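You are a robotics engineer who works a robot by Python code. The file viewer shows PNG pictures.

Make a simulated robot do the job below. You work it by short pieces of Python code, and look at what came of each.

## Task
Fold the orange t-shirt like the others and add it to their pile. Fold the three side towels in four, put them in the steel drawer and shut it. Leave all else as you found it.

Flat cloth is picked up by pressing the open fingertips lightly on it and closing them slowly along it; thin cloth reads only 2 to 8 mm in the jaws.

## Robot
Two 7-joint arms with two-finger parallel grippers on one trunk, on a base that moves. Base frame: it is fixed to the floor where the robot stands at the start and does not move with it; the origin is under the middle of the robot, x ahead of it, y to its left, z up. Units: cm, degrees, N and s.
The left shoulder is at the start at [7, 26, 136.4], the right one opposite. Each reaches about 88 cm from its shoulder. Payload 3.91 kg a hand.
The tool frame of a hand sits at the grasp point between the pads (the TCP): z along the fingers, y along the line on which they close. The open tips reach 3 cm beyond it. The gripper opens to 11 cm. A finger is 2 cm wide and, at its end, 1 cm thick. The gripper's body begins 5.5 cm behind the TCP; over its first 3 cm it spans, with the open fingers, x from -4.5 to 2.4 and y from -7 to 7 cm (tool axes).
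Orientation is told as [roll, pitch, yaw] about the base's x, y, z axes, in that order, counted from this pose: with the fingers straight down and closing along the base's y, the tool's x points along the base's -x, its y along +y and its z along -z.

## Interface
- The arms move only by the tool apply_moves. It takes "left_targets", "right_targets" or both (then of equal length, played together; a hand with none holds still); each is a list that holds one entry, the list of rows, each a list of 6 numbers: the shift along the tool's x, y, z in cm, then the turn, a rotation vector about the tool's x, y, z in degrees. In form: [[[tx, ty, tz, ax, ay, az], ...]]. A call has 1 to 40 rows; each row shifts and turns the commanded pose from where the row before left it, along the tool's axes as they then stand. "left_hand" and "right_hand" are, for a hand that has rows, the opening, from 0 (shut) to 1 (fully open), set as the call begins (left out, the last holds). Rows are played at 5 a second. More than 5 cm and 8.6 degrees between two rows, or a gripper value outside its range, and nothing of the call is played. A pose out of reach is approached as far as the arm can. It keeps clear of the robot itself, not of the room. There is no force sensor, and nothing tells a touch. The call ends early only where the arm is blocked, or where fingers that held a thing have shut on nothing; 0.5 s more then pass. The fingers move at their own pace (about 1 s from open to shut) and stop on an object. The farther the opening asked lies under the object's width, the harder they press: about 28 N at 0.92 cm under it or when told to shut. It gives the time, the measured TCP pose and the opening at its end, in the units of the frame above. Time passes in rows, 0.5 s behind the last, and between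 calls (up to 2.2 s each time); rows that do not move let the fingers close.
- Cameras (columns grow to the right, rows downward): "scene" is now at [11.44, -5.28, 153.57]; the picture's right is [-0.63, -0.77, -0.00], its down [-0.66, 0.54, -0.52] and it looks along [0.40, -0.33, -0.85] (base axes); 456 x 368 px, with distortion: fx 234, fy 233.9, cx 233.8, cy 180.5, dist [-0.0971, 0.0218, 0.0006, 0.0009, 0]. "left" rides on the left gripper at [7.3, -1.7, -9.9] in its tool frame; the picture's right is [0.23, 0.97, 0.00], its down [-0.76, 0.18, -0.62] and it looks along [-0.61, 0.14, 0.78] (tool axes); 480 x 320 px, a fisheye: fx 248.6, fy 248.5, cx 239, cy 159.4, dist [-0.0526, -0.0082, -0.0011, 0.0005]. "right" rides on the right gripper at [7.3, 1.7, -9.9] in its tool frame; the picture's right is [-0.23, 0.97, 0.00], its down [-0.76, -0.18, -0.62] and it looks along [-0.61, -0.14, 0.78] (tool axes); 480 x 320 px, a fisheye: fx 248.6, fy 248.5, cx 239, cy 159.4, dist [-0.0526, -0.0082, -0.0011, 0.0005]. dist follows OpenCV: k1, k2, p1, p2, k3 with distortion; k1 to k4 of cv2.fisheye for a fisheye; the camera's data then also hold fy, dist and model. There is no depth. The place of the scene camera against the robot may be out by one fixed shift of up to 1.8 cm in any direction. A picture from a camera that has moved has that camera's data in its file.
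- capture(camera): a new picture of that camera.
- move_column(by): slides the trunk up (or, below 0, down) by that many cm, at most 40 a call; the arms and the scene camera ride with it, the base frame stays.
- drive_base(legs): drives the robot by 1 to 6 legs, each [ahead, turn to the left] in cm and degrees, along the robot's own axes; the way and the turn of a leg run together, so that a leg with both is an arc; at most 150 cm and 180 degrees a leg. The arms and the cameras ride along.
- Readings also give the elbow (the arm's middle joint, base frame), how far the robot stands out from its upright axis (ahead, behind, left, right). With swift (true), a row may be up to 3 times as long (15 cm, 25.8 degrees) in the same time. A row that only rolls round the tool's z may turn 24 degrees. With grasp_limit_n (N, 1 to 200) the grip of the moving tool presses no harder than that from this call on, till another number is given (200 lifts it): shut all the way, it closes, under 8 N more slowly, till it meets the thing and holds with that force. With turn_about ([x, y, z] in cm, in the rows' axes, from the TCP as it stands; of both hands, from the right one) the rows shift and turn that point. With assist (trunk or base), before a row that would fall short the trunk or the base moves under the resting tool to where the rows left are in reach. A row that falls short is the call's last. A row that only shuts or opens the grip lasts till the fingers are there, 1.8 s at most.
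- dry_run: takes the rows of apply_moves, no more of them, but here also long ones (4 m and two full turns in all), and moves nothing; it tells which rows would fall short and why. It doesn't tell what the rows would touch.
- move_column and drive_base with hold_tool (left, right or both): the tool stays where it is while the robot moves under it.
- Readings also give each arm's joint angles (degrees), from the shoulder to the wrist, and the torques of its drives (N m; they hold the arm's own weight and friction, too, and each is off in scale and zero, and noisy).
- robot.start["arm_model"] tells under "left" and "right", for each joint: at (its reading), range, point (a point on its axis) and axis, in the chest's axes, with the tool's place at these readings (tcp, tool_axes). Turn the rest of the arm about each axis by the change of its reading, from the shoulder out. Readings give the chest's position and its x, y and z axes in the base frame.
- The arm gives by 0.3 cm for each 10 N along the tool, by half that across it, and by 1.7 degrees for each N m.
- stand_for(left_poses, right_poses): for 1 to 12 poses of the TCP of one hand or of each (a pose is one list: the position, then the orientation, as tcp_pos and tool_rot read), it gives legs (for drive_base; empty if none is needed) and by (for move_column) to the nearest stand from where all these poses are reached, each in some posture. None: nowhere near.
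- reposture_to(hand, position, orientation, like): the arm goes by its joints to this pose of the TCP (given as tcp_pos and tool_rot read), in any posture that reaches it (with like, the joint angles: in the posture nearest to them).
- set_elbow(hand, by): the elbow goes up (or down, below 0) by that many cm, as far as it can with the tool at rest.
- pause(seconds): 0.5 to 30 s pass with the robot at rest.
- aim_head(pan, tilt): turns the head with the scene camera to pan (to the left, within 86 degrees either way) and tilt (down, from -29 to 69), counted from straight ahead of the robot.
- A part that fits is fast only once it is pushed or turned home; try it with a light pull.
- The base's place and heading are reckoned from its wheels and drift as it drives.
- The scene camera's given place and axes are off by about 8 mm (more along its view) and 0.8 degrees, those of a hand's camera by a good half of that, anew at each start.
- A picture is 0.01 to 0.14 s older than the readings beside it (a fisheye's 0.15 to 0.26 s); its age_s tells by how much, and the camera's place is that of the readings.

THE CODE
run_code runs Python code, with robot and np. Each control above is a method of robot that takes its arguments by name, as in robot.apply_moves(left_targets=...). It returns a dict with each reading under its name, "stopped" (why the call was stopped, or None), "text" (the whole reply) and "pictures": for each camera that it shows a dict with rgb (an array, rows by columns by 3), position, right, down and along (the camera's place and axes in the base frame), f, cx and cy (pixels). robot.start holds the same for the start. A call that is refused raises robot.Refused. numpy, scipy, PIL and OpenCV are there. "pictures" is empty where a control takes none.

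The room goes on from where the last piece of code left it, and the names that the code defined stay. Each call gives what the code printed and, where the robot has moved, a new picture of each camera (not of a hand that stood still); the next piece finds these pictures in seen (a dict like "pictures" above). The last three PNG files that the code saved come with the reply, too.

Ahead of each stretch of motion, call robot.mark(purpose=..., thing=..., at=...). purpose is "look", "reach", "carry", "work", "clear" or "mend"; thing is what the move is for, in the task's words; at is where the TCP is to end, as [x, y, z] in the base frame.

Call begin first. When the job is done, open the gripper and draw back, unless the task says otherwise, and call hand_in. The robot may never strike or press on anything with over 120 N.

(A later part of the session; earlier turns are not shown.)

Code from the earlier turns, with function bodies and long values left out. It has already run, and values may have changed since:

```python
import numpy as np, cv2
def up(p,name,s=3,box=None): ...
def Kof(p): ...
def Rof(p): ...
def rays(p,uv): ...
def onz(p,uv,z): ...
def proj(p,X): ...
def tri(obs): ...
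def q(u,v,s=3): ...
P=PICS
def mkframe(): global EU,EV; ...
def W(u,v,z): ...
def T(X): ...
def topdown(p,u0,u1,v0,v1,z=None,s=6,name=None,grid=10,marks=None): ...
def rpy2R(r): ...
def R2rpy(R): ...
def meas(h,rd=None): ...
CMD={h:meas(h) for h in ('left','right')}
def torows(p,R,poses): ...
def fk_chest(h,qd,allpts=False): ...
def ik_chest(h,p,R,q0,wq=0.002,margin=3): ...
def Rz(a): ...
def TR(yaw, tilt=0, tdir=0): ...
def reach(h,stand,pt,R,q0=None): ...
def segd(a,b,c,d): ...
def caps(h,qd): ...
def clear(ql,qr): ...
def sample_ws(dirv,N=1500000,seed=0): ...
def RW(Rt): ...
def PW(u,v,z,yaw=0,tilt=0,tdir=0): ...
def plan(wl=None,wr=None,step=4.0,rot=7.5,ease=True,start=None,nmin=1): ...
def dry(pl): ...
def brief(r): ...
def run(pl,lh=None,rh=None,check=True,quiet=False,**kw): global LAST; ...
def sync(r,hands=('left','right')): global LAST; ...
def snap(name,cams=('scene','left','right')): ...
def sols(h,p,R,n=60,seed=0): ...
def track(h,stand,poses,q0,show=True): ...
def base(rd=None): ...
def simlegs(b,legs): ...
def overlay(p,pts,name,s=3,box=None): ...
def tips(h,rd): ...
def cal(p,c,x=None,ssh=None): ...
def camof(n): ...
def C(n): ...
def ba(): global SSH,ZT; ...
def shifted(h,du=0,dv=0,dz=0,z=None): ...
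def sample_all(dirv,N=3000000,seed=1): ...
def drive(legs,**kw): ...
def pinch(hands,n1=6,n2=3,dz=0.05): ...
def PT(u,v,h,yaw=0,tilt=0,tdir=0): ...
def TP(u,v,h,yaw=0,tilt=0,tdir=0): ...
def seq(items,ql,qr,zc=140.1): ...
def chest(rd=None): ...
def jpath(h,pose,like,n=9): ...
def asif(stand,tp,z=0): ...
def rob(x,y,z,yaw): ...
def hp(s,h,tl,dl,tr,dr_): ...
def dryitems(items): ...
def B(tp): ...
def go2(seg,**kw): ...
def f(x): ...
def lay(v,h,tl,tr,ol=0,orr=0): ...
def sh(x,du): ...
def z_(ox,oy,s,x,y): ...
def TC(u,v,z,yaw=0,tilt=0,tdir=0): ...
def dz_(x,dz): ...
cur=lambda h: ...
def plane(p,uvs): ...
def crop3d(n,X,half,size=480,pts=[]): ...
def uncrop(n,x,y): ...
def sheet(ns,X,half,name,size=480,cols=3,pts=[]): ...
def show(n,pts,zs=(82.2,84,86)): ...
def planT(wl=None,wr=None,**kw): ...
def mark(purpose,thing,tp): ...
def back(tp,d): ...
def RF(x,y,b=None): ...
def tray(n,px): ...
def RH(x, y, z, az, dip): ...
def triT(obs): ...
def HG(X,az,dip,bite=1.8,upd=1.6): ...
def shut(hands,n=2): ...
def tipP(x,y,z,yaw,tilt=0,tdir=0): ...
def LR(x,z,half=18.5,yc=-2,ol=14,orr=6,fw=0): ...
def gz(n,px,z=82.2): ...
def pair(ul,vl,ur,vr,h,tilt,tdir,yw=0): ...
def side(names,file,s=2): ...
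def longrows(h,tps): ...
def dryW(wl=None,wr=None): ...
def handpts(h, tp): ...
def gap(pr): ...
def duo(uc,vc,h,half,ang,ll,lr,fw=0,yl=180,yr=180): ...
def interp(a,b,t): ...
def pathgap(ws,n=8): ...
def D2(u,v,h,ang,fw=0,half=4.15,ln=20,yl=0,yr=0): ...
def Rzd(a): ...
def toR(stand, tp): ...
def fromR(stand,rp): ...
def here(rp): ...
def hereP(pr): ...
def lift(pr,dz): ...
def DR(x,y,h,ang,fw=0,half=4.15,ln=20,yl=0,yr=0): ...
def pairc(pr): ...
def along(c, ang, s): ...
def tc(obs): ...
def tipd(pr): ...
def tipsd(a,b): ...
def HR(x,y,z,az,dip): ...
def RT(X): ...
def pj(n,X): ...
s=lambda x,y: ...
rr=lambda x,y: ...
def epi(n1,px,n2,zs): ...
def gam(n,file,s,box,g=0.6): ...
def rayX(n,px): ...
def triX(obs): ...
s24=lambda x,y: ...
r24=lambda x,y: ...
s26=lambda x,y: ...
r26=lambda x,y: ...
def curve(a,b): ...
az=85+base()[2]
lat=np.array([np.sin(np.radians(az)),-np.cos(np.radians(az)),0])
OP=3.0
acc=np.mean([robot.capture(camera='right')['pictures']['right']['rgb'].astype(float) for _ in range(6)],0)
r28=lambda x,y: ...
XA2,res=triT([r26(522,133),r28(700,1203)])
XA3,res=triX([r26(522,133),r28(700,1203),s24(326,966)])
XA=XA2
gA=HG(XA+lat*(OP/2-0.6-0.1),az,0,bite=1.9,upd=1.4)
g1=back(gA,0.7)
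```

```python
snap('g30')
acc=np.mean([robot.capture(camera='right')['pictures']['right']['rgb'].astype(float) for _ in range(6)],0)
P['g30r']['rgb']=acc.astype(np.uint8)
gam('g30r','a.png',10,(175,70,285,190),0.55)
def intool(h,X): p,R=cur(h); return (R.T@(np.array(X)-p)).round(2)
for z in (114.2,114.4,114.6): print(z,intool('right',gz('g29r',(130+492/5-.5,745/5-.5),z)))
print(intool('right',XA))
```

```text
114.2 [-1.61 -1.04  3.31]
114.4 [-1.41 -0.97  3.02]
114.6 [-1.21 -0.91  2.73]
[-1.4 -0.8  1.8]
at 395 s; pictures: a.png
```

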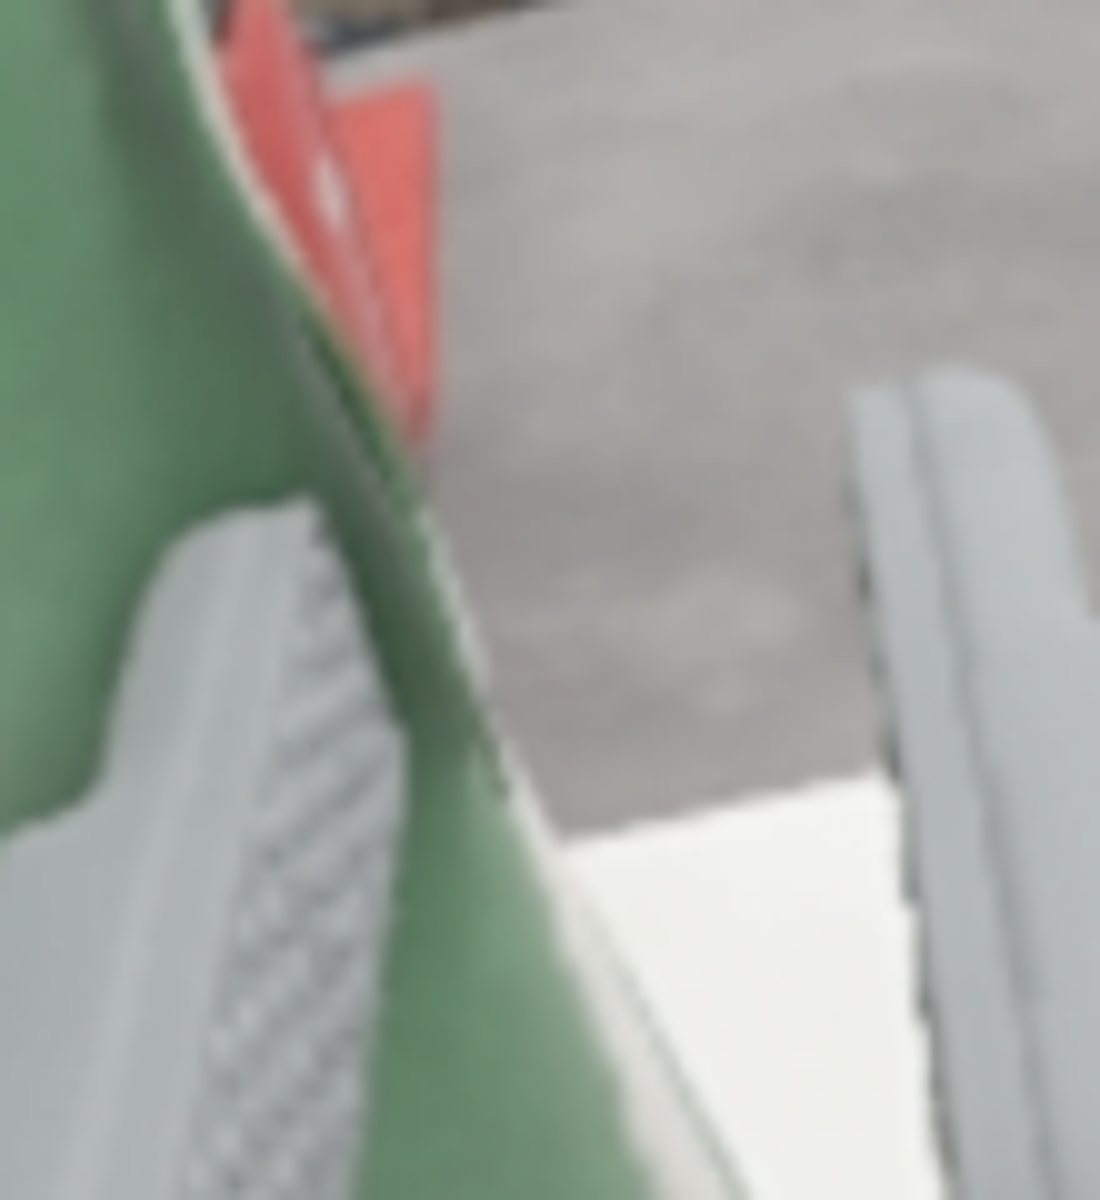

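```python
g2=(g1[0]+lat*1.3+g1[1][:,2]*0.15,g1[1])
r=run(planT(None,[g2],step=0.3,nmin=5))
snap('g31')
gam('g31r','a.png',8,(165,50,295,200),0.6)
gam('g31s','b.png',8,(180,20,280,200))
```

```text
t 396.5 stop None | base [89.98, 62.55, -19.9] chest 142.4
 left uvz [117.02  95.73 140.56] err [-0.02  0.08  0.09] 0.2deg w 0.20 elb [ 98. 115. 166.] q [ 130    2 -118   73  -71   52   42]
 right uvz [122.7   94.94 115.72] err [ 0.05 -0.04 -0.09] 0.1deg w 3.03 elb [102.  54. 126.] q [  64   21  -94   70    7   36 -112]
at 397 s; pictures: scene, right, a.png, b.png
```

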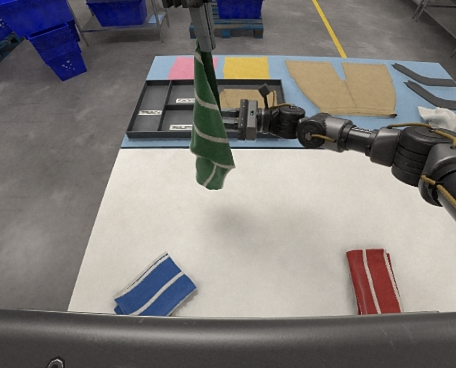

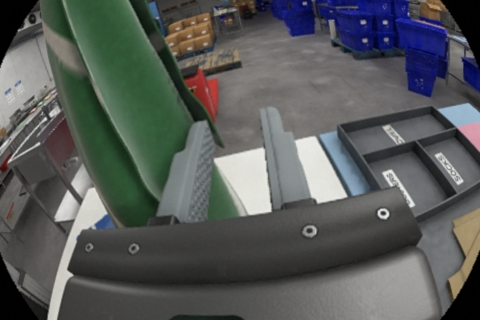

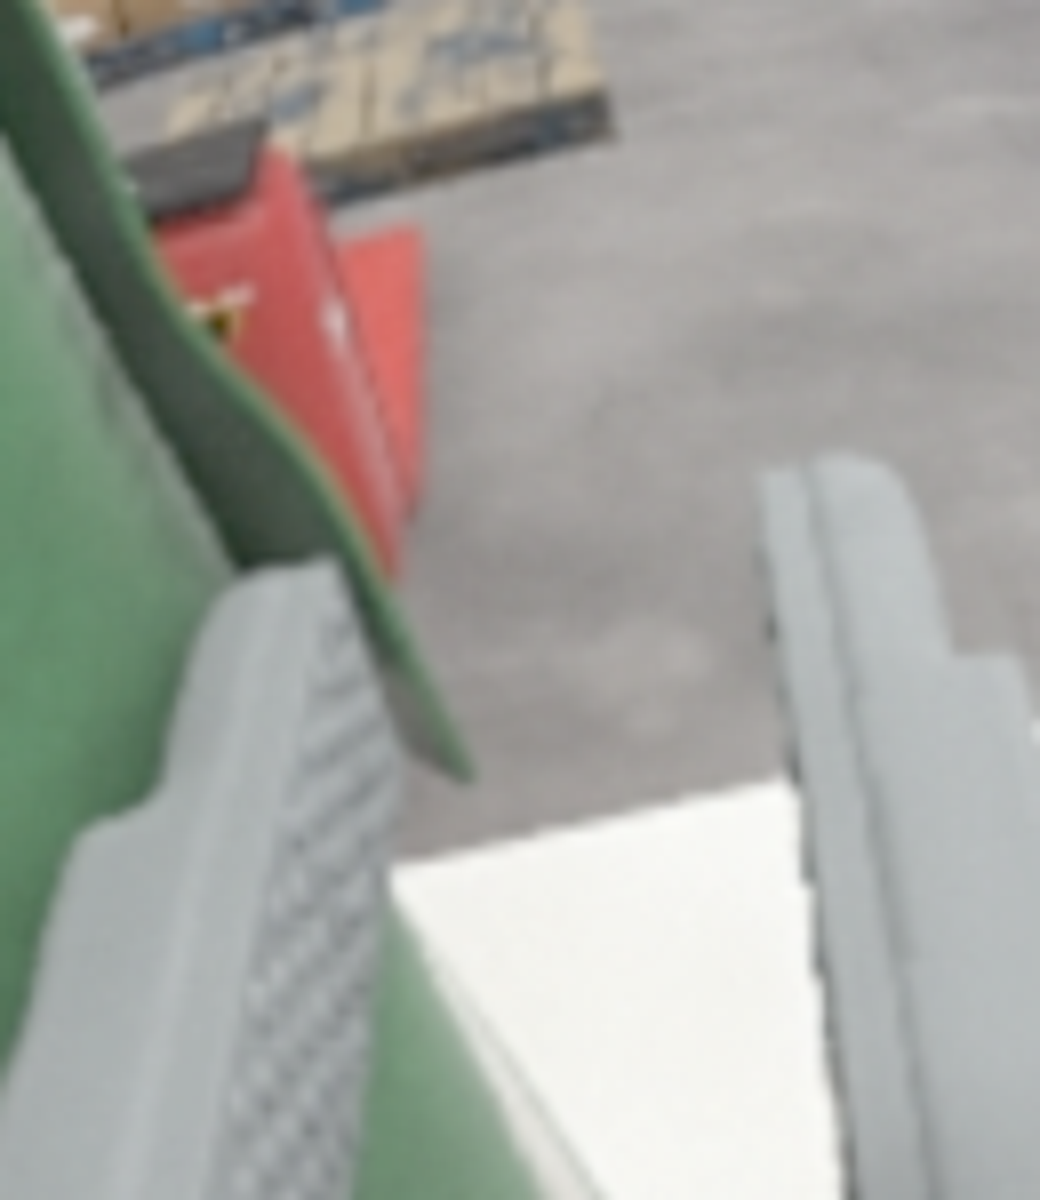

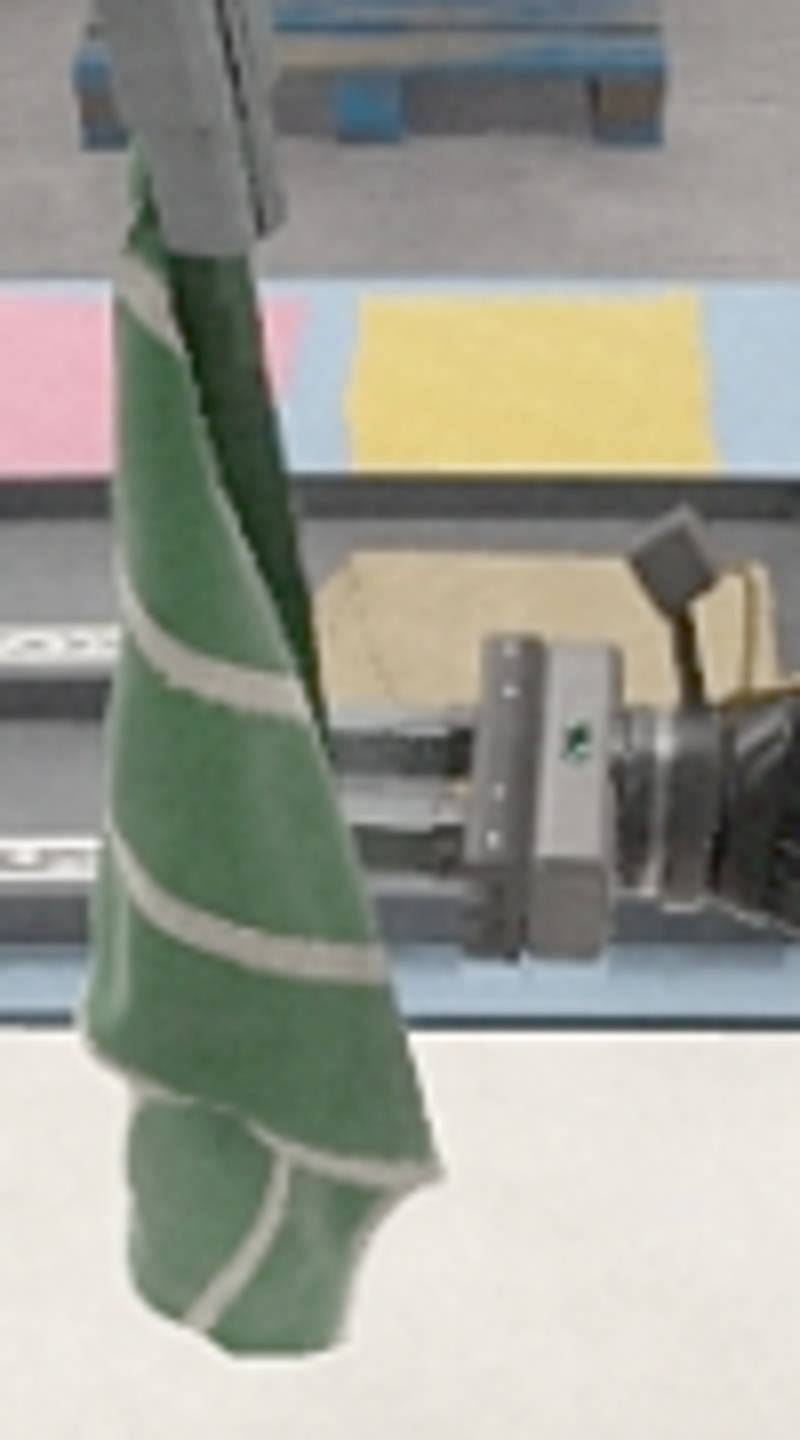

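```python
r31=lambda x,y:(165+x/8-.5,50+y/8-.5)
for z in (114.2,114.4,114.6,114.8,115): print(z,intool('right',gz('g31r',r31(472,783),z)))
p,R=cur('right')
for q in [(1,-1.5,3),(-1,-1.5,3),(1,1.5,3),(-1,-1.5,2),(0,-1.4,2)]:
    print(q,(pj('g31r',p+R@np.array(q))-[165,50]+.5)*8)
```

```text
114.2 [-1.61 -1.25  3.41]
114.4 [-1.41 -1.18  3.12]
114.6 [-1.21 -1.11  2.83]
114.8 [-1.01 -1.04  2.54]
115 [-0.81 -0.97  2.24]
(1, -1.5, 3) [343.51 541.46]
(-1, -1.5, 3) [418.22 758.37]
(1, 1.5, 3) [747.73 457.39]
(-1, -1.5, 2) [408.45 835.89]
(0, -1.4, 2) [382.65 724.95]
at 397 s; pictures: none, as the robot has not moved
```

```python
g3=(g2[0]+g2[1][:,2]*1.6-lat*0.1+np.array([0,0,0.2]),g2[1])
r=run(planT(None,[g3],step=1.0,nmin=2))
snap('g32')
gam('g32r','a.png',8,(165,50,295,200),0.6)
gam('g32s','b.png',8,(180,20,280,200))
```

```text
t 398.0 stop None | base [89.98, 62.55, -19.9] chest 142.4
 left uvz [117.03  95.78 140.55] err [-0.01  0.12  0.08] 0.2deg w 0.20 elb [ 98. 115. 166.] q [ 130    2 -118   73  -71   52   42]
 right uvz [122.63  96.61 115.99] err [-0.03  0.03 -0.02] 0.1deg w 3.03 elb [102.  55. 126.] q [  64   19  -94   70    7   35 -112]
at 398 s; pictures: scene, right, a.png, b.png
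```

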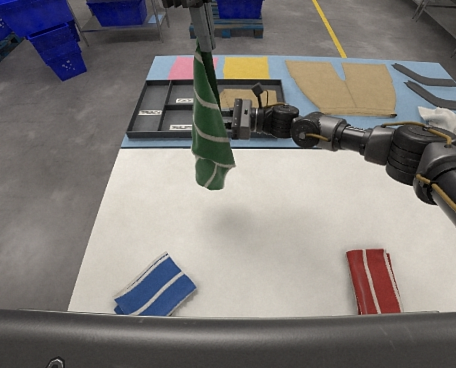

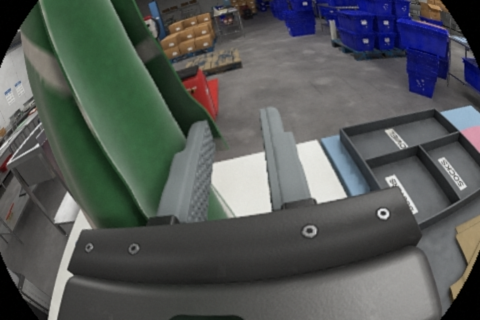

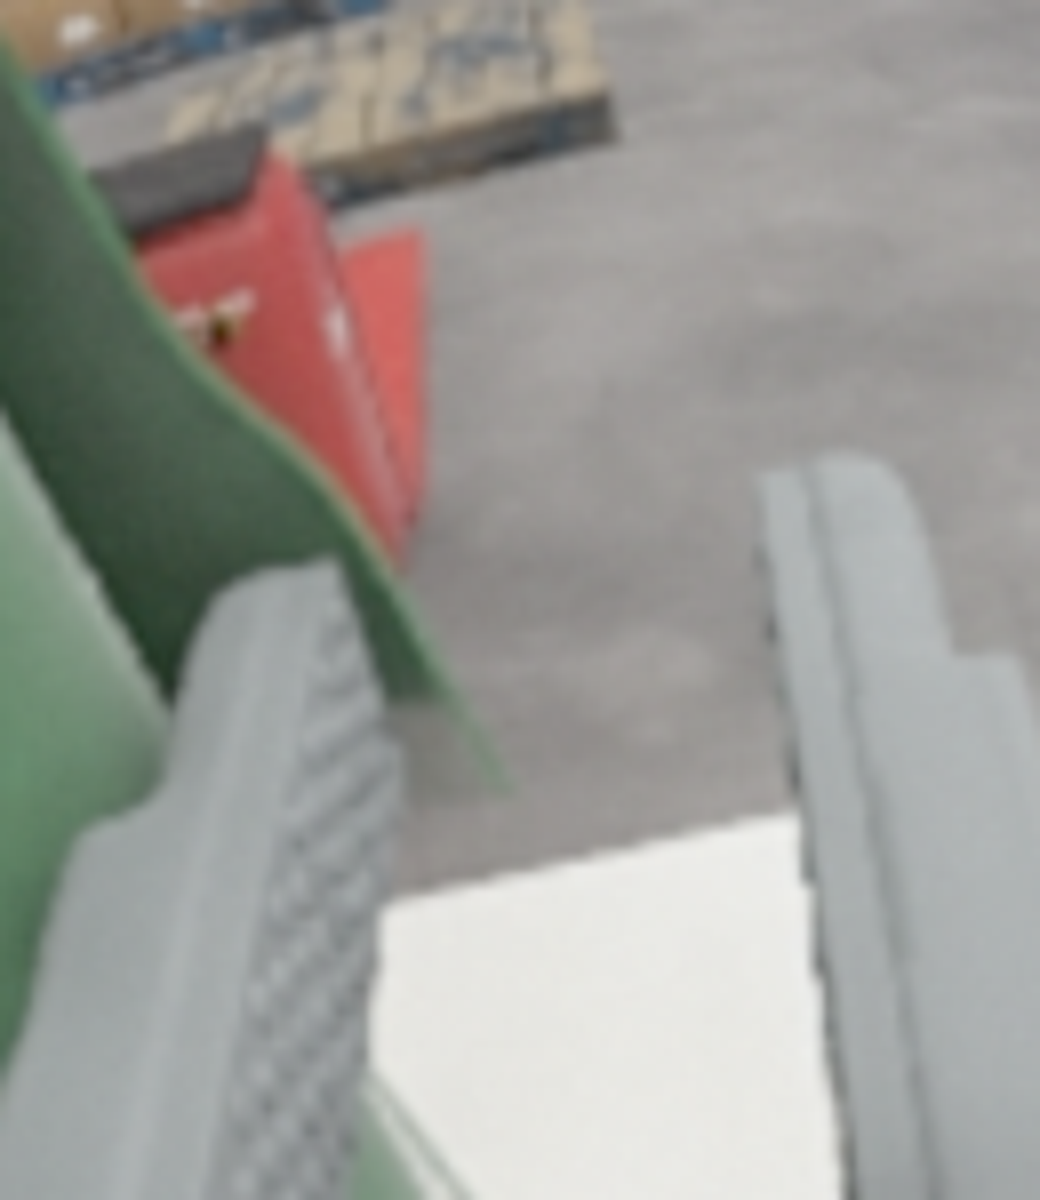

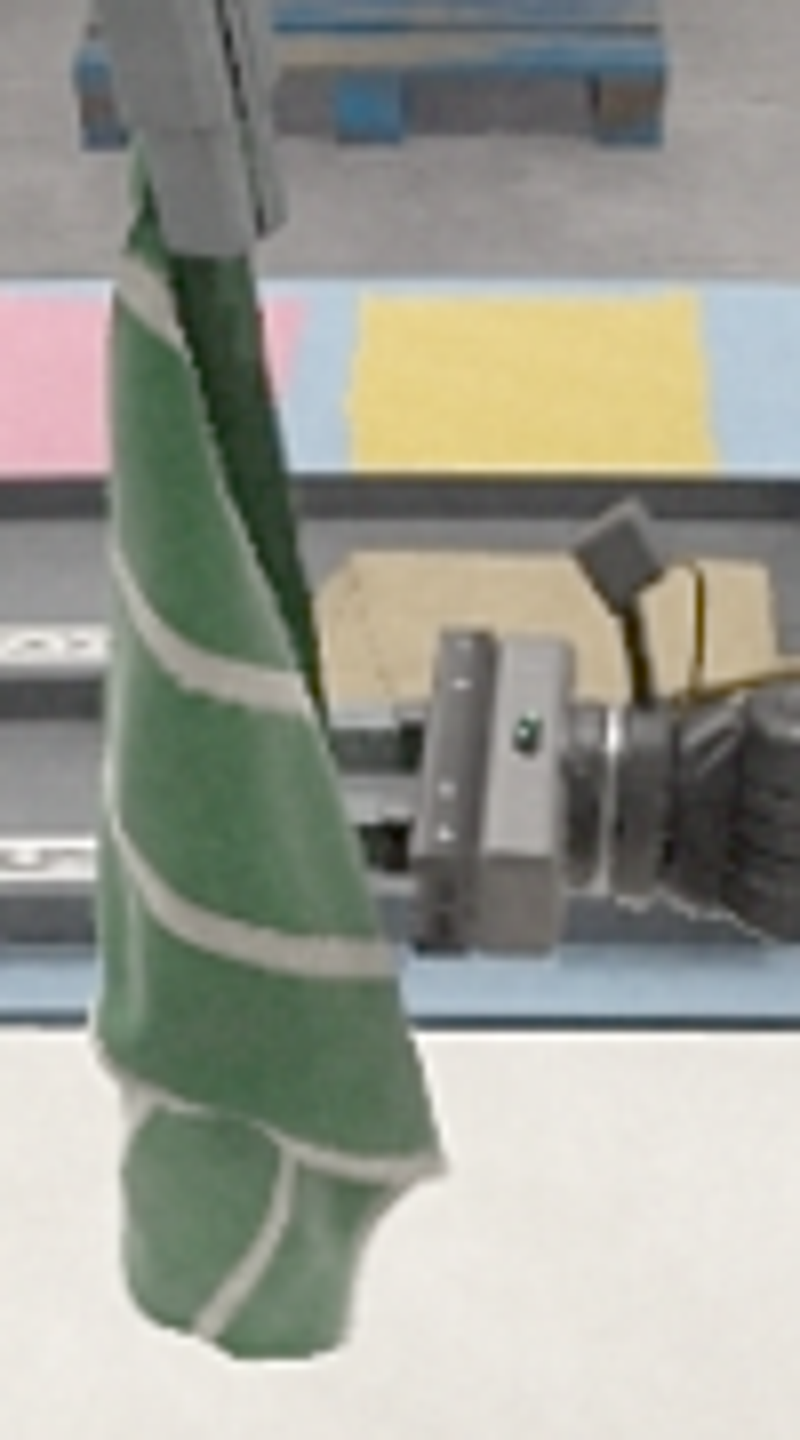

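```python
def about(tp,q,dyaw):
    p,R=tp; c=p+R@np.array(q); Q=Rzd(dyaw); return (c+Q@(p-c),Q@R)
g4=about((g3[0]-g3[1][:,2]*2.0+lat*0.1+np.array([0,0,-0.1]),g3[1]),(0,-1.5,3),12)
pl=planT(None,[g4],step=0.7,rot=3); print(len(pl['right']),dry(pl))
r=run(pl)
snap('g33')
gam('g33r','a.png',8,(165,50,295,200),0.6)
```

```text
5 every row is in reach
t 400.1 stop None | base [89.98, 62.55, -19.9] chest 142.4
 left uvz [117.04  95.75 140.55] err [-0.    0.1   0.08] 0.2deg w 0.20 elb [ 98. 115. 166.] q [ 130    2 -118   73  -71   52   42]
 right uvz [123.24  94.93 115.86] err [ 0.    0.02 -0.05] 0.1deg w 3.03 elb [103.  58. 128.] q [  67   15  -96   56    4   56 -111]
at 400 s; pictures: scene, right, a.png
```

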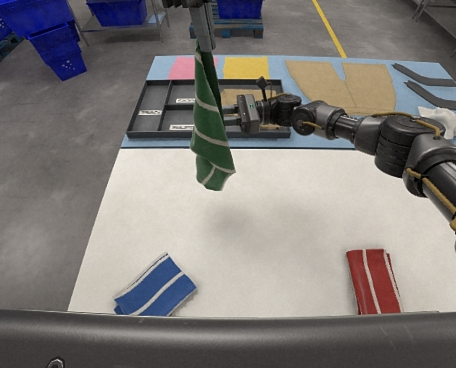

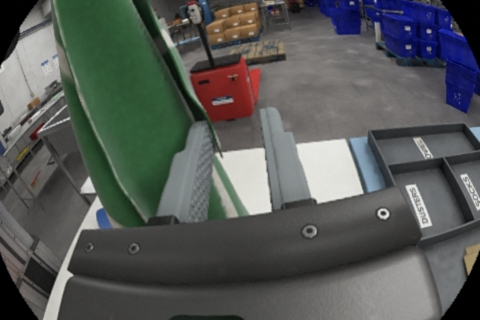

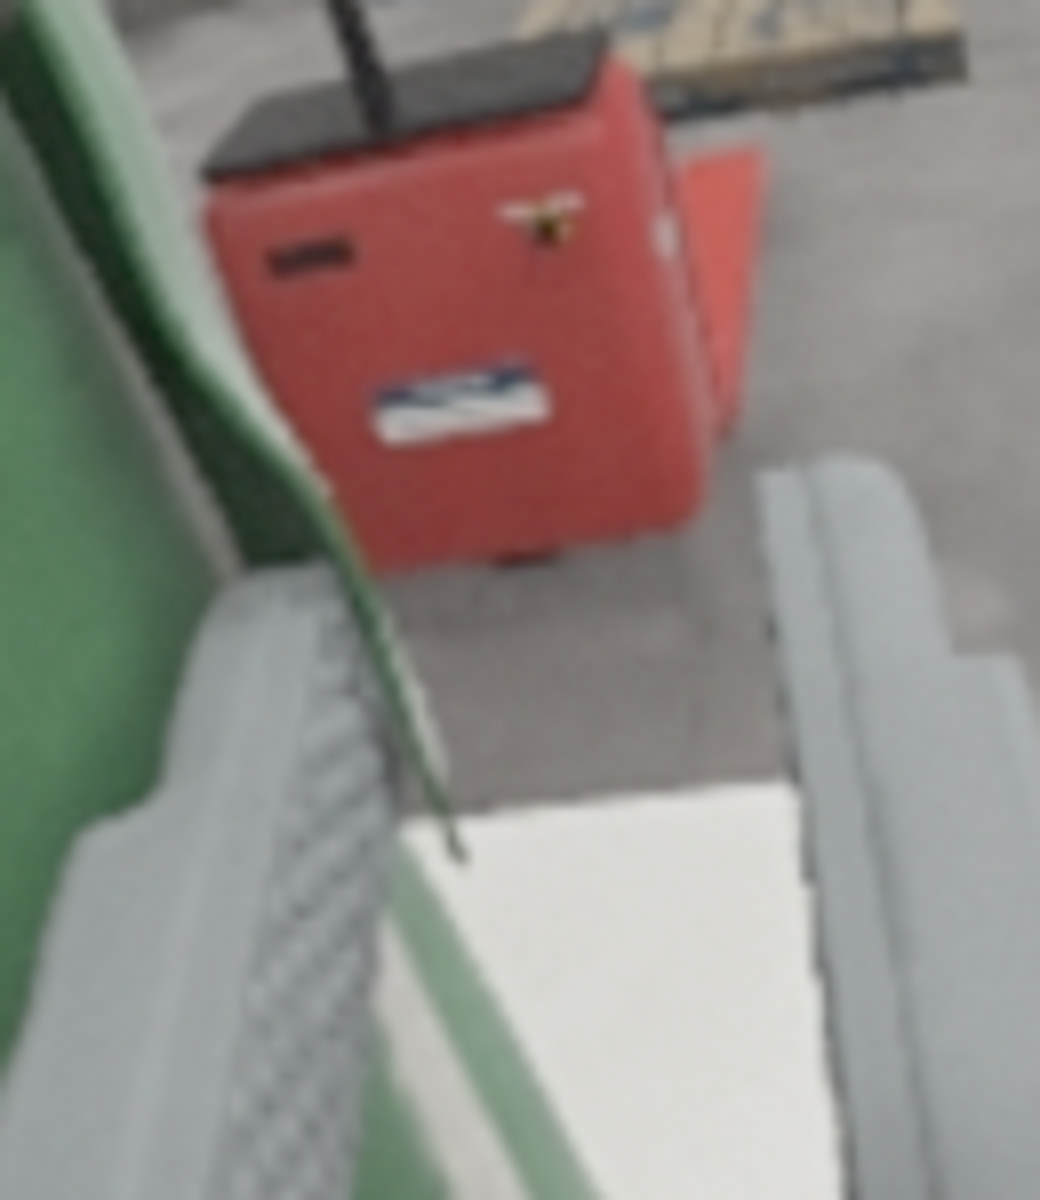

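```python
for z in (114.3,114.5,114.7): print(z,intool('right',gz('g33r',r31(465,862),z)))
yax=g4[1][:,1]
g5=(g4[0]-yax*1.0+g4[1][:,2]*0.15,g4[1])
pl=planT(None,[g5],step=0.4,nmin=4,ease=False); pl['right']+= [pl['right'][-1]]*2
r=run(pl,rh=0,grasp_limit_n=7)
r=run({'right':[CMD['right']]*2},rh=0,grasp_limit_n=200,check=False)
snap('g34')
gam('g34r','a.png',8,(165,50,295,200),0.6)
```

```text
114.3 [-1.61 -1.32  2.48]
114.5 [-1.41 -1.24  2.21]
114.7 [-1.21 -1.17  1.94]
t 402.2 stop None | base [89.98, 62.55, -19.9] chest 142.4
 left uvz [117.01  95.73 140.56] err [-0.03  0.08  0.09] 0.2deg w 0.20 elb [ 98. 115. 166.] q [ 130    2 -118   73  -71   52   42]
 right uvz [122.27  94.88 115.83] err [ 0.05 -0.04 -0.08] 0.2deg w 0.20 elb [103.  57. 128.] q [  67   16  -96   59    5   54 -112]
t 402.8 stop None | base [89.98, 62.55, -19.9] chest 142.4
 left uvz [117.02  95.74 140.56] err [-0.02  0.09  0.09] 0.2deg w 0.20 elb [ 98. 115. 166.] q [ 130    2 -118   73  -71   52   42]
 right uvz [122.2   94.89 115.89] err [-0.03 -0.04 -0.02] 0.2deg w 0.17 elb [103.  57. 128.] q [  67   17  -96   60    5   53 -112]
at 403 s; pictures: scene, right, a.png
```

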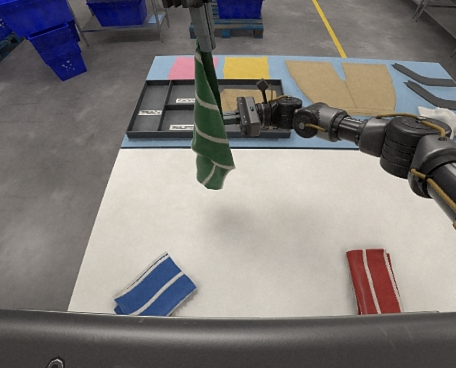

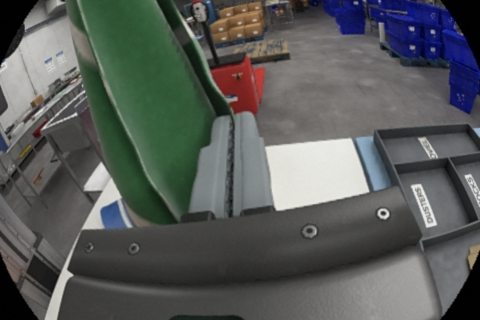

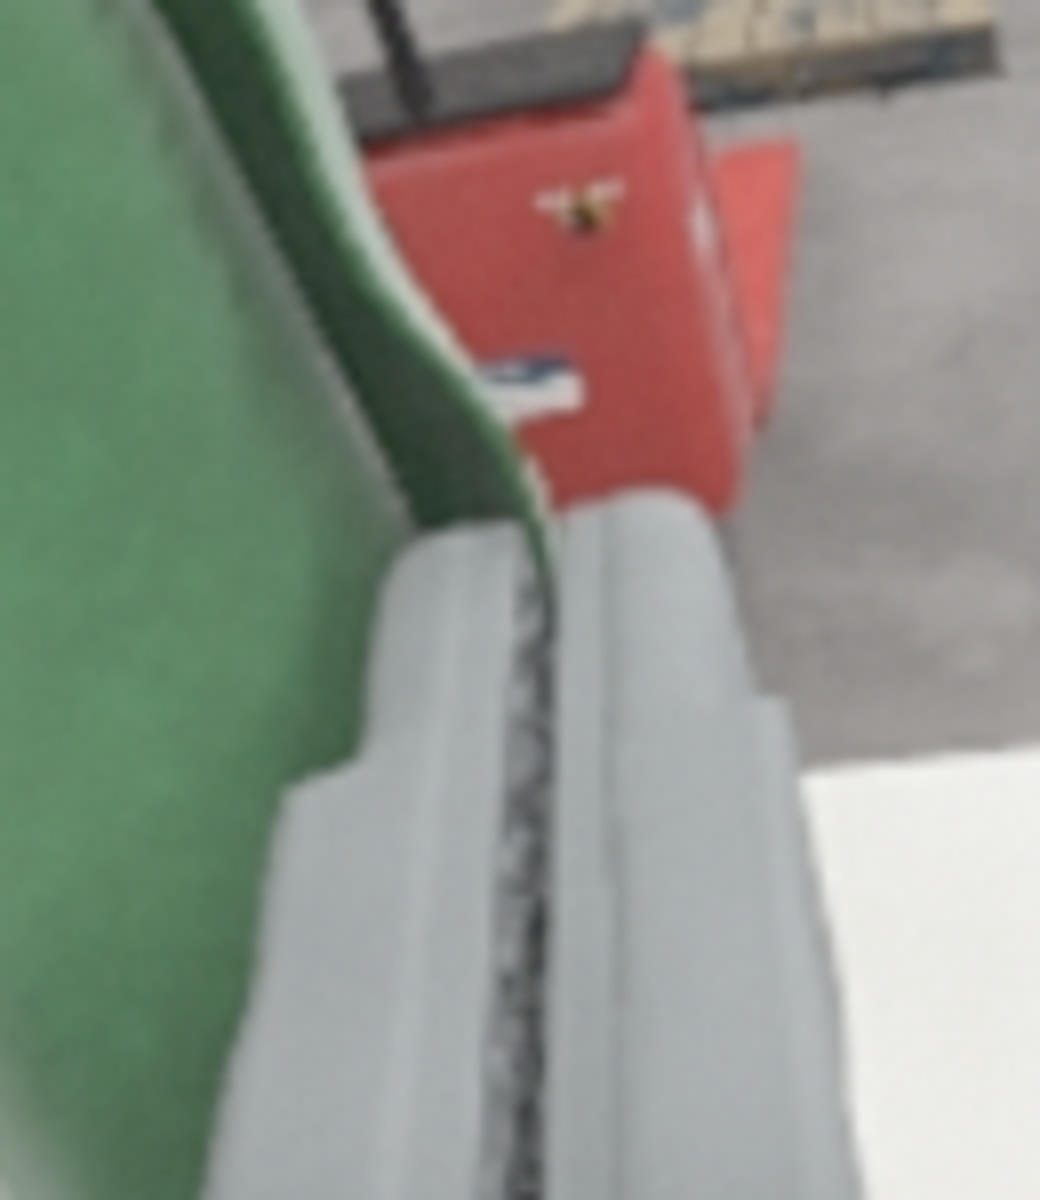

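```python
rE=tipP(56,-12.4,137.5,270,6,270)
r0=cur('right'); print(toR(base(),r0)[0]+3*toR(base(),r0)[1][:,2])
wl=[tipP(55.15,5.3,137.5,215,8,215),tipP(55.3,7,137.5,188,8,188),tipP(55.7,10,137.5,138,8,138),tipP(56,12.4,137.5,90,8,90)]
wr=[HR(60,2.5,117.3,95,3),HR(59.3,-2,119,92,12),HR(57.5,-9.3,126.5,90,48),rE]
for a,b in zip(wl,wr): print(round(tipsd(a,b),1))
print(pathgap([(cur('left'),r0)]+list(zip(wl,wr))))
pl=planT(wl,wr,rot=7.5); print(len(pl['left']),dry(pl))
```

```text
[ 60.02   6.53 115.91]
21.0
21.0
22.3
24.8
0.8
23 every row is in reach
at 404 s; pictures: scene
```

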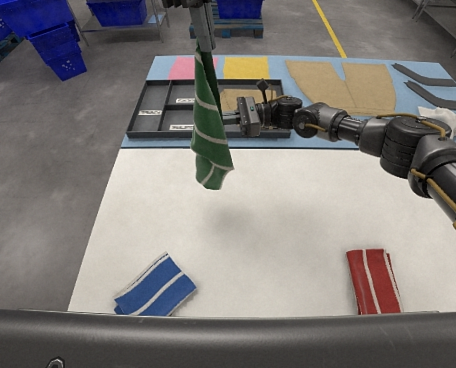

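```python
for ln in (0,3,6,9):
    pr=(tipP(56,12.6,137.5,90,ln,270),tipP(56,-12.6,137.5,270,ln,90)); print(ln,gap(pr))
```

```text
0 4.799999999999994
3 6.084020440837319
6 7.420436452910899
9 8.805585012824727
at 404 s; pictures: none, as the robot has not moved
```

```python
wl=[tipP(55.1,4.8,137.5,215,7,215),tipP(55.1,5.6,137.5,188,6,188),tipP(55,7.5,137.5,138,2,138),tipP(55,9.5,137.5,90,2,270)]
wr=[HR(60,2.2,117.2,95,3),HR(59.1,-3,118.8,92,12),HR(57,-11.8,126.3,90,46),tipP(55,-15.5,137.5,270,2,90)]
for a,b in zip(wl,wr): print(round(tipsd(a,b),1))
print(pathgap([(cur('left'),r0)]+list(zip(wl,wr))))
pl=planT(wl,wr,rot=7.5); print(len(pl['left']),dry(pl))
mark('work','green side towel',wr[-1])
r=run(pl)
snap('g35')
side(['g35l','g35r'],'a.png',2)
gam('g35s','b.png',4,(120,0,360,260),0.75)
```

```text
21.0
21.0
22.4
25.0
5.5
23 every row is in reach
t 409.3 stop None | base [89.98, 62.55, -19.9] chest 142.4
 left uvz [116.6  101.05 140.57] err [-0.14  0.16  0.07] 0.4deg w 0.20 elb [ 95. 117. 170.] q [ 139    4 -131   85  -55   52 -100]
 right uvz [117.14  75.77 140.54] err [-0.01  0.09  0.04] 0.0deg w 0.17 elb [ 96.  60. 169.] q [ 138   11 -129   87  -63   48 -108]
at 409 s; pictures: scene, right, left, a.png, b.png
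```

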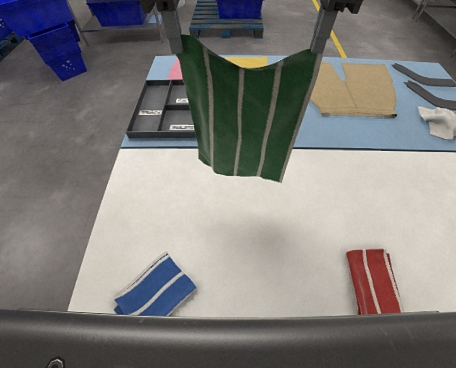

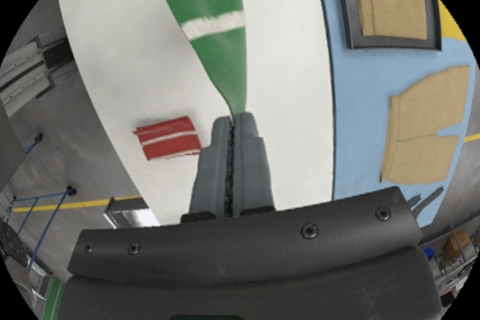

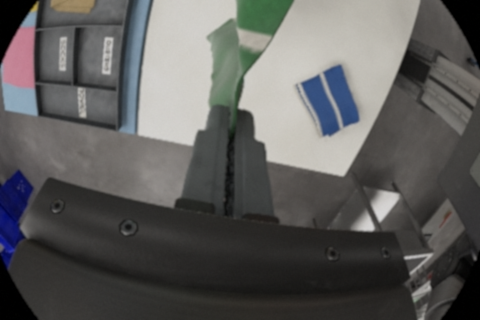

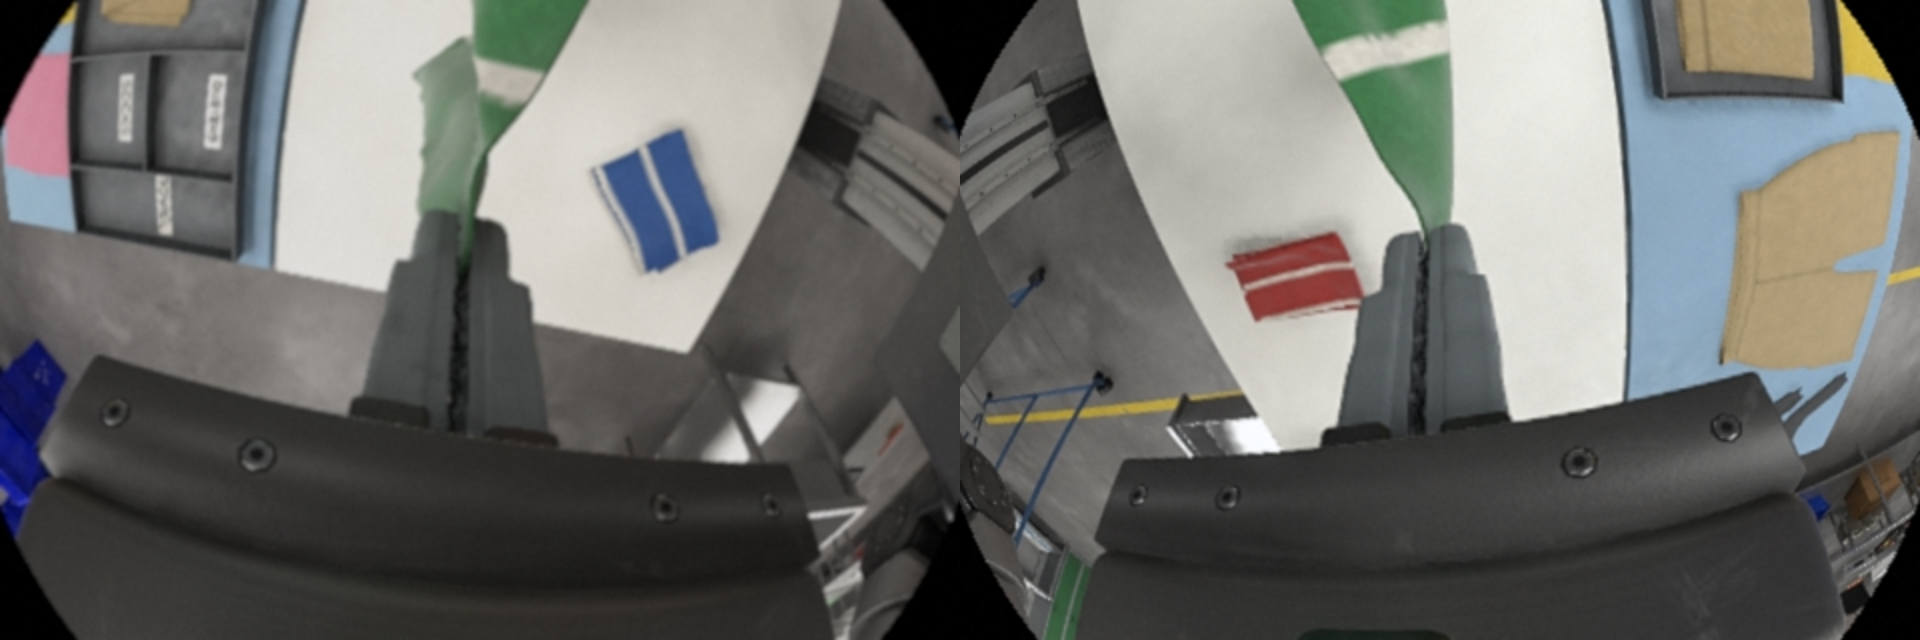

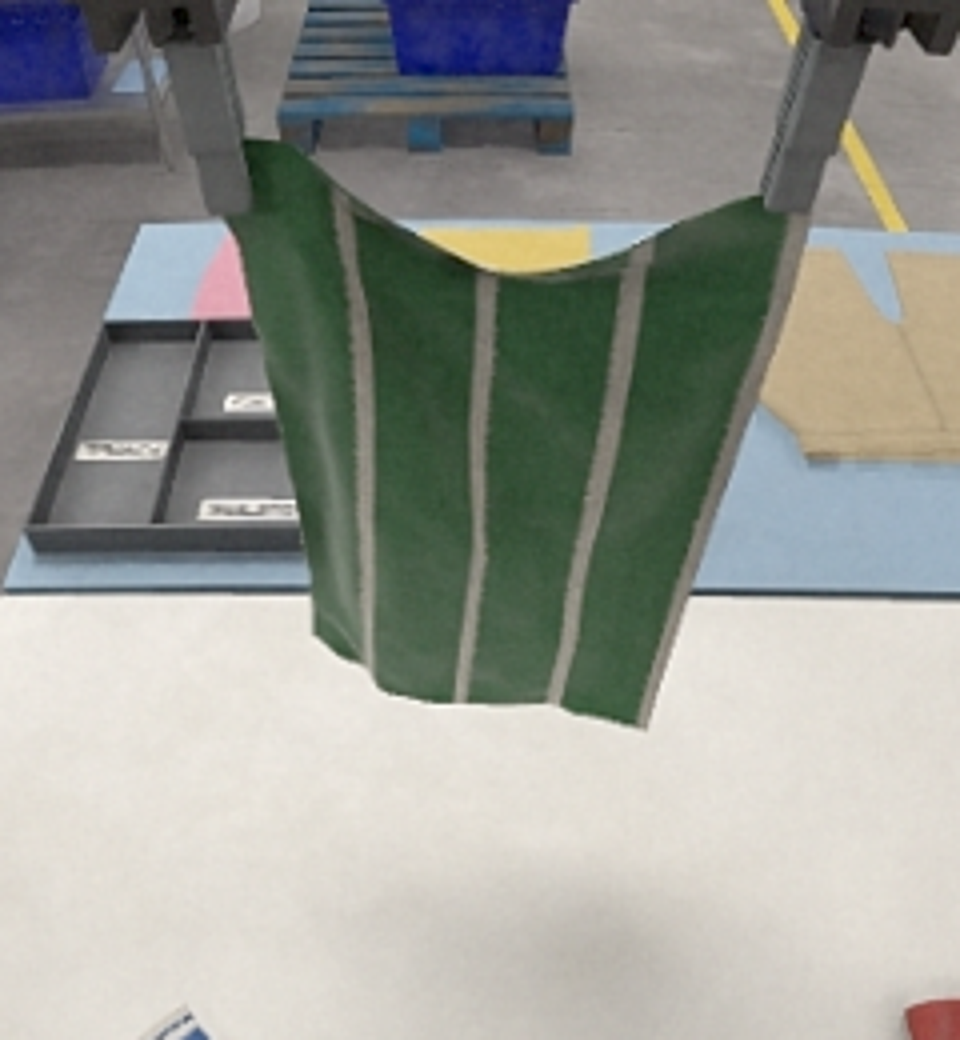

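```python
snap('g36')
gam('g36s','b.png',6,(160,20,340,200),0.7)
side(['g36l','g36r'],'a.png',2)
sc=lambda x,y:('g35s',(120+x/4-.5,y/4-.5))
for nm,ob in [('s1top',[sc(338,187),('g35l',(536/2,83/2))]),('s3top',[sc(645,243),('g35r',((1330-960)/2,62/2))]),('C',[sc(314,632),('g35l',(415/2,72/2))])]:
    X,res=triT(ob); print(nm,RT(X).round(1),res)
def onx(n,px,x):
    o,d=tray(n,px); o2=RT(o); d2=RT(o+d)-o2; return (o2+d2*(x-o2[0])/d2[0]).round(1)
for nm,p in [('Ltip',(228,215)),('Ledge',(246,140)),('Rtip',(785,210)),('Redge',(765,194)),('D',(646,730)),('Wout',(808,213)),('s2bot',(461,704))]: print(nm,onx(*sc(*p),55))
```

```text
s1top [ 54.1   4.7 138. ] [0.09 0.09]
s3top [ 53.3  -9.  135.9] [0.09 0.09]
C [60.2 11.  99. ] [0.01 0.01]
Ltip [ 55.    9.8 136.4]
Ledge [ 55.    8.4 139.7]
Rtip [ 55.  -15.4 136.7]
Redge [ 55.  -14.3 137.4]
D [ 55.  -16.3  92.2]
Wout [ 55.  -16.5 136.6]
s2bot [55.  -0.8 96.2]
at 412 s; pictures: b.png, a.png
```

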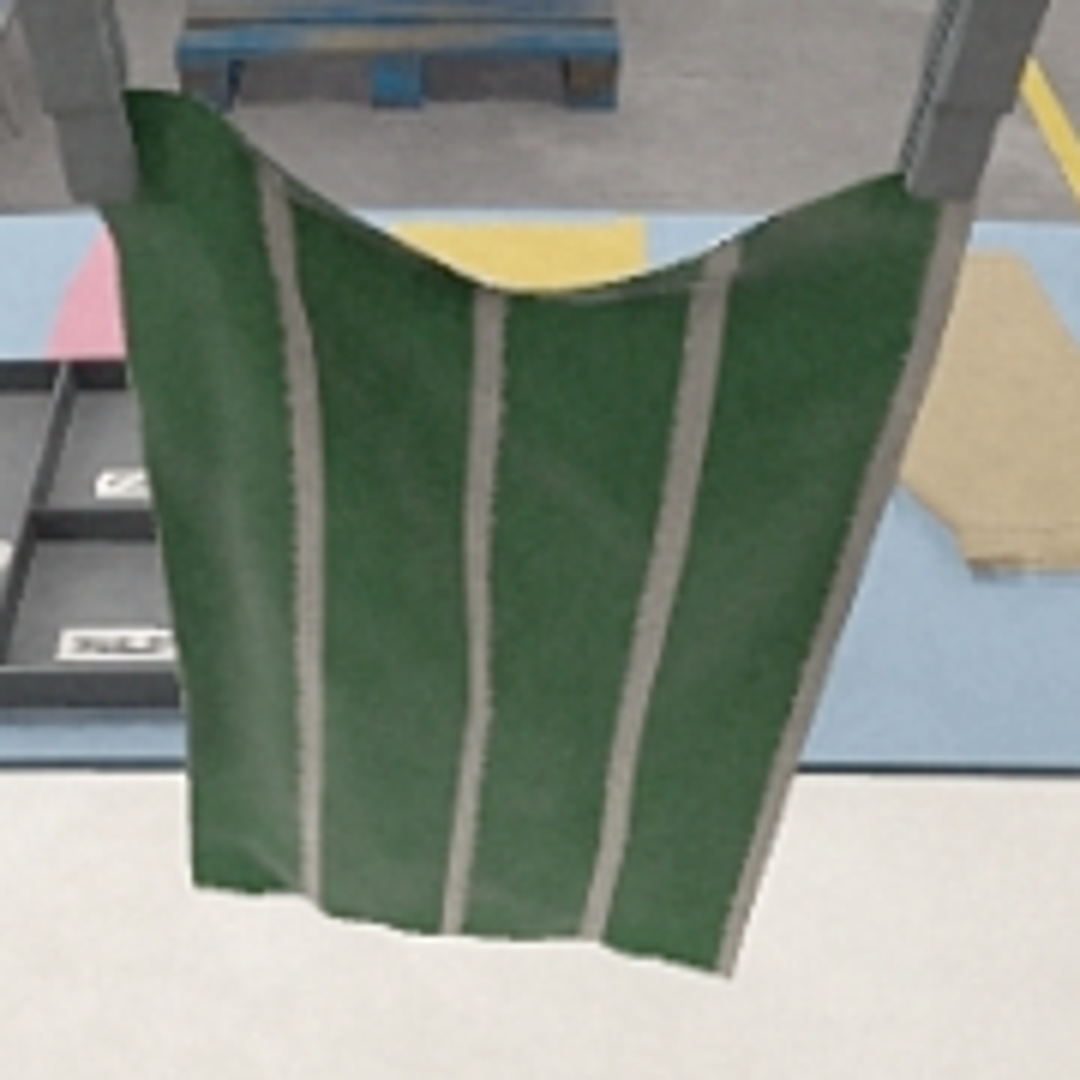

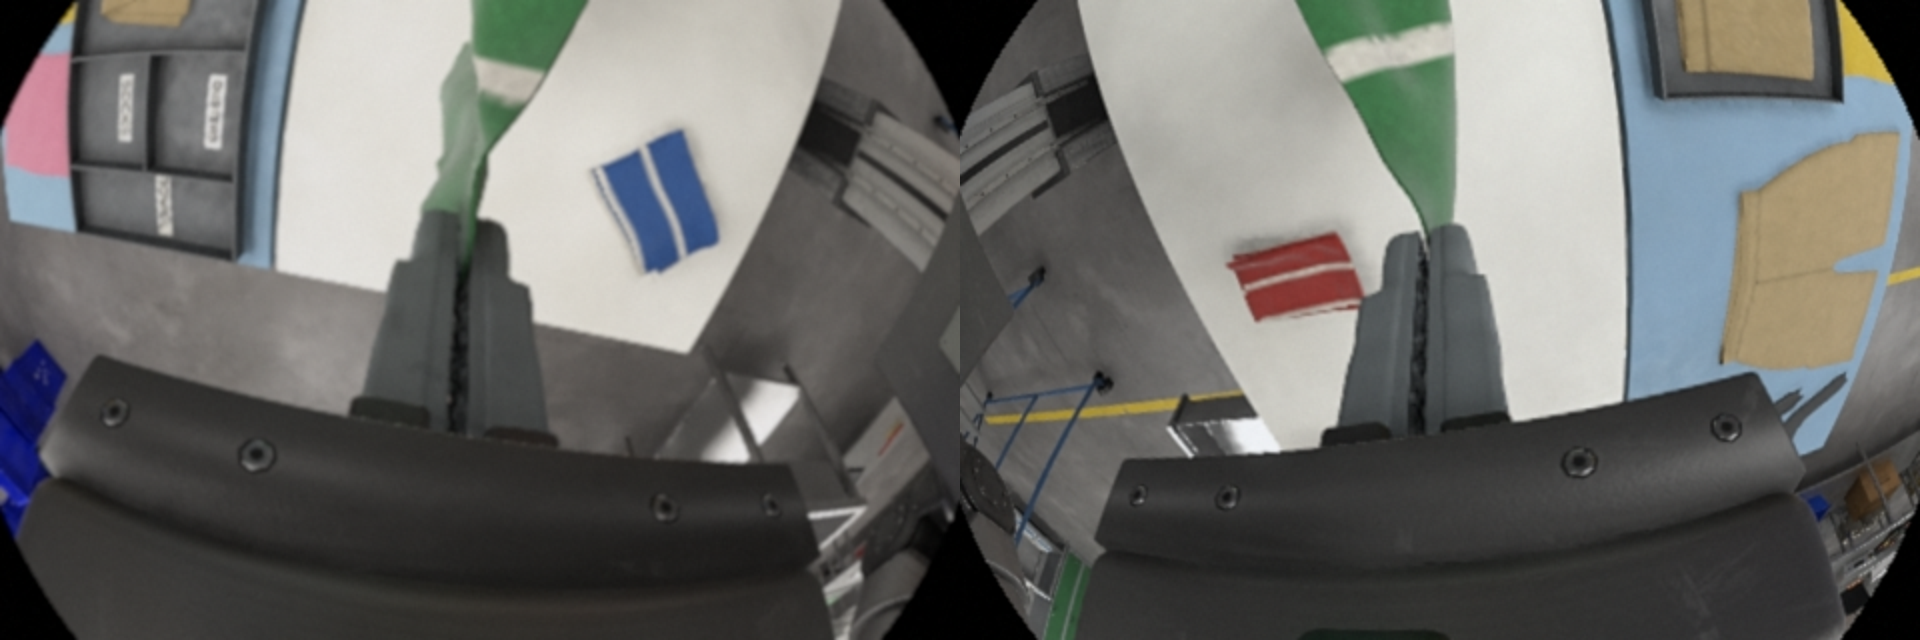

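```python
def GP(x,z,fw=0,half=13.3,yc=-3,dxl=0,dxr=0,inl=2,inr=2):
    out=[]
    for s,yaw,bite,dx,inw in ((1,90,2.9,dxl,inl),(-1,270,0.8,dxr,inr)):
        a=np.array([-fw,-s*inw]);t=np.linalg.norm(a);d=np.degrees(np.arctan2(a[1],a[0]))
        p,R=tipP(x+dx,yc+s*half,z,yaw,t,d); out.append((p+R[:,2]*bite,R))
    return tuple(out)
mark('work','green side towel',GP(30,102,12)[1])
r=robot.move_column(by=-12); sync(r); brief(r)
ws=[GP(53.8,124.0,0),GP(50,119.8,1),GP(41,111.5,6),GP(30.5,102,12)]
print(pathgap([(cur('left'),cur('right'))]+ws))
pl=planT([w[0] for w in ws],[w[1] for w in ws],step=2.2); print(len(pl['left']),dry(pl))
ws2=[GP(38,100,18),GP(46,93,25),GP(53,85,30)]
print(dryW([w[0] for w in ws+ws2],[w[1] for w in ws+ws2]))
```

```text
t 413.6 stop None | base [89.98, 62.55, -19.9] chest 130.5
 left uvz [116.6  101.01 128.68] err [0. 0. 0.] 0.0deg w 0.20 elb [ 95. 118. 158.] q [ 139    4 -131   85  -56   52 -100]
 right uvz [117.08  75.8  128.58] err [0. 0. 0.] 0.0deg w 0.17 elb [ 96.  60. 157.] q [ 138   11 -130   87  -62   49 -108]
t 413.6 stop None | base [89.98, 62.55, -19.9] chest 130.5
 left uvz [116.6  101.01 128.68] err [0. 0. 0.] 0.0deg w 0.20 elb [ 95. 118. 158.] q [ 139    4 -131   85  -56   52 -100]
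 right uvz [117.08  75.8  128.58] err [0. 0. 0.] 0.0deg w 0.17 elb [ 96.  60. 157.] q [ 138   11 -130   87  -62   49 -108]
5.5
19 every row is in reach
left hand would fall short: row 7 (row 7: joint 3 at its end (1 is at the shoulder); short by 0.5 cm and 0.0 degrees; another posture of the arm reaches the last pose; with assist the robot looks for a place from which the rows are in reach)
at 414 s; pictures: scene, right, left
```

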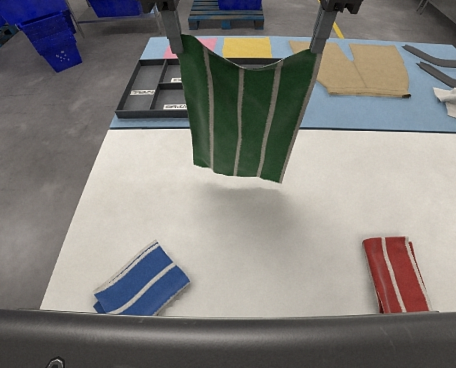

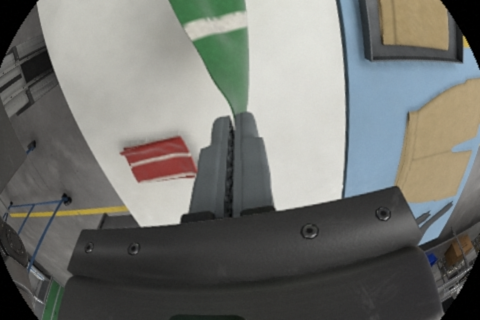

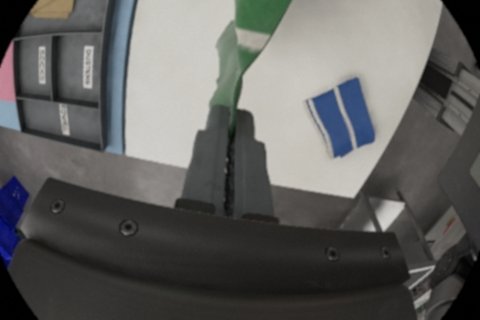

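```python
for x,fw,inl in [(52,30,2),(53,25,2),(55,20,2),(53,30,10),(55,27,10),(56,22,10)]:
    ws2=[GP(38,100,18,inl=inl),GP(46,93,fw-4,inl=inl),GP(x,85,fw,inl=inl)]
    print(x,fw,inl,dryW([w[0] for w in ws+ws2],[w[1] for w in ws+ws2])[:110])
```

```text
52 30 2 every row is in reach
53 25 2 every row is in reach
55 20 2 every row is in reach
53 30 10 every row is in reach
55 27 10 right hand would fall short: row 7 (row 7: joint 3 at its end (1 is at the shoulder); short by 0.5 cm and 0.0 
56 22 10 every row is in reach
at 415 s; pictures: scene
```

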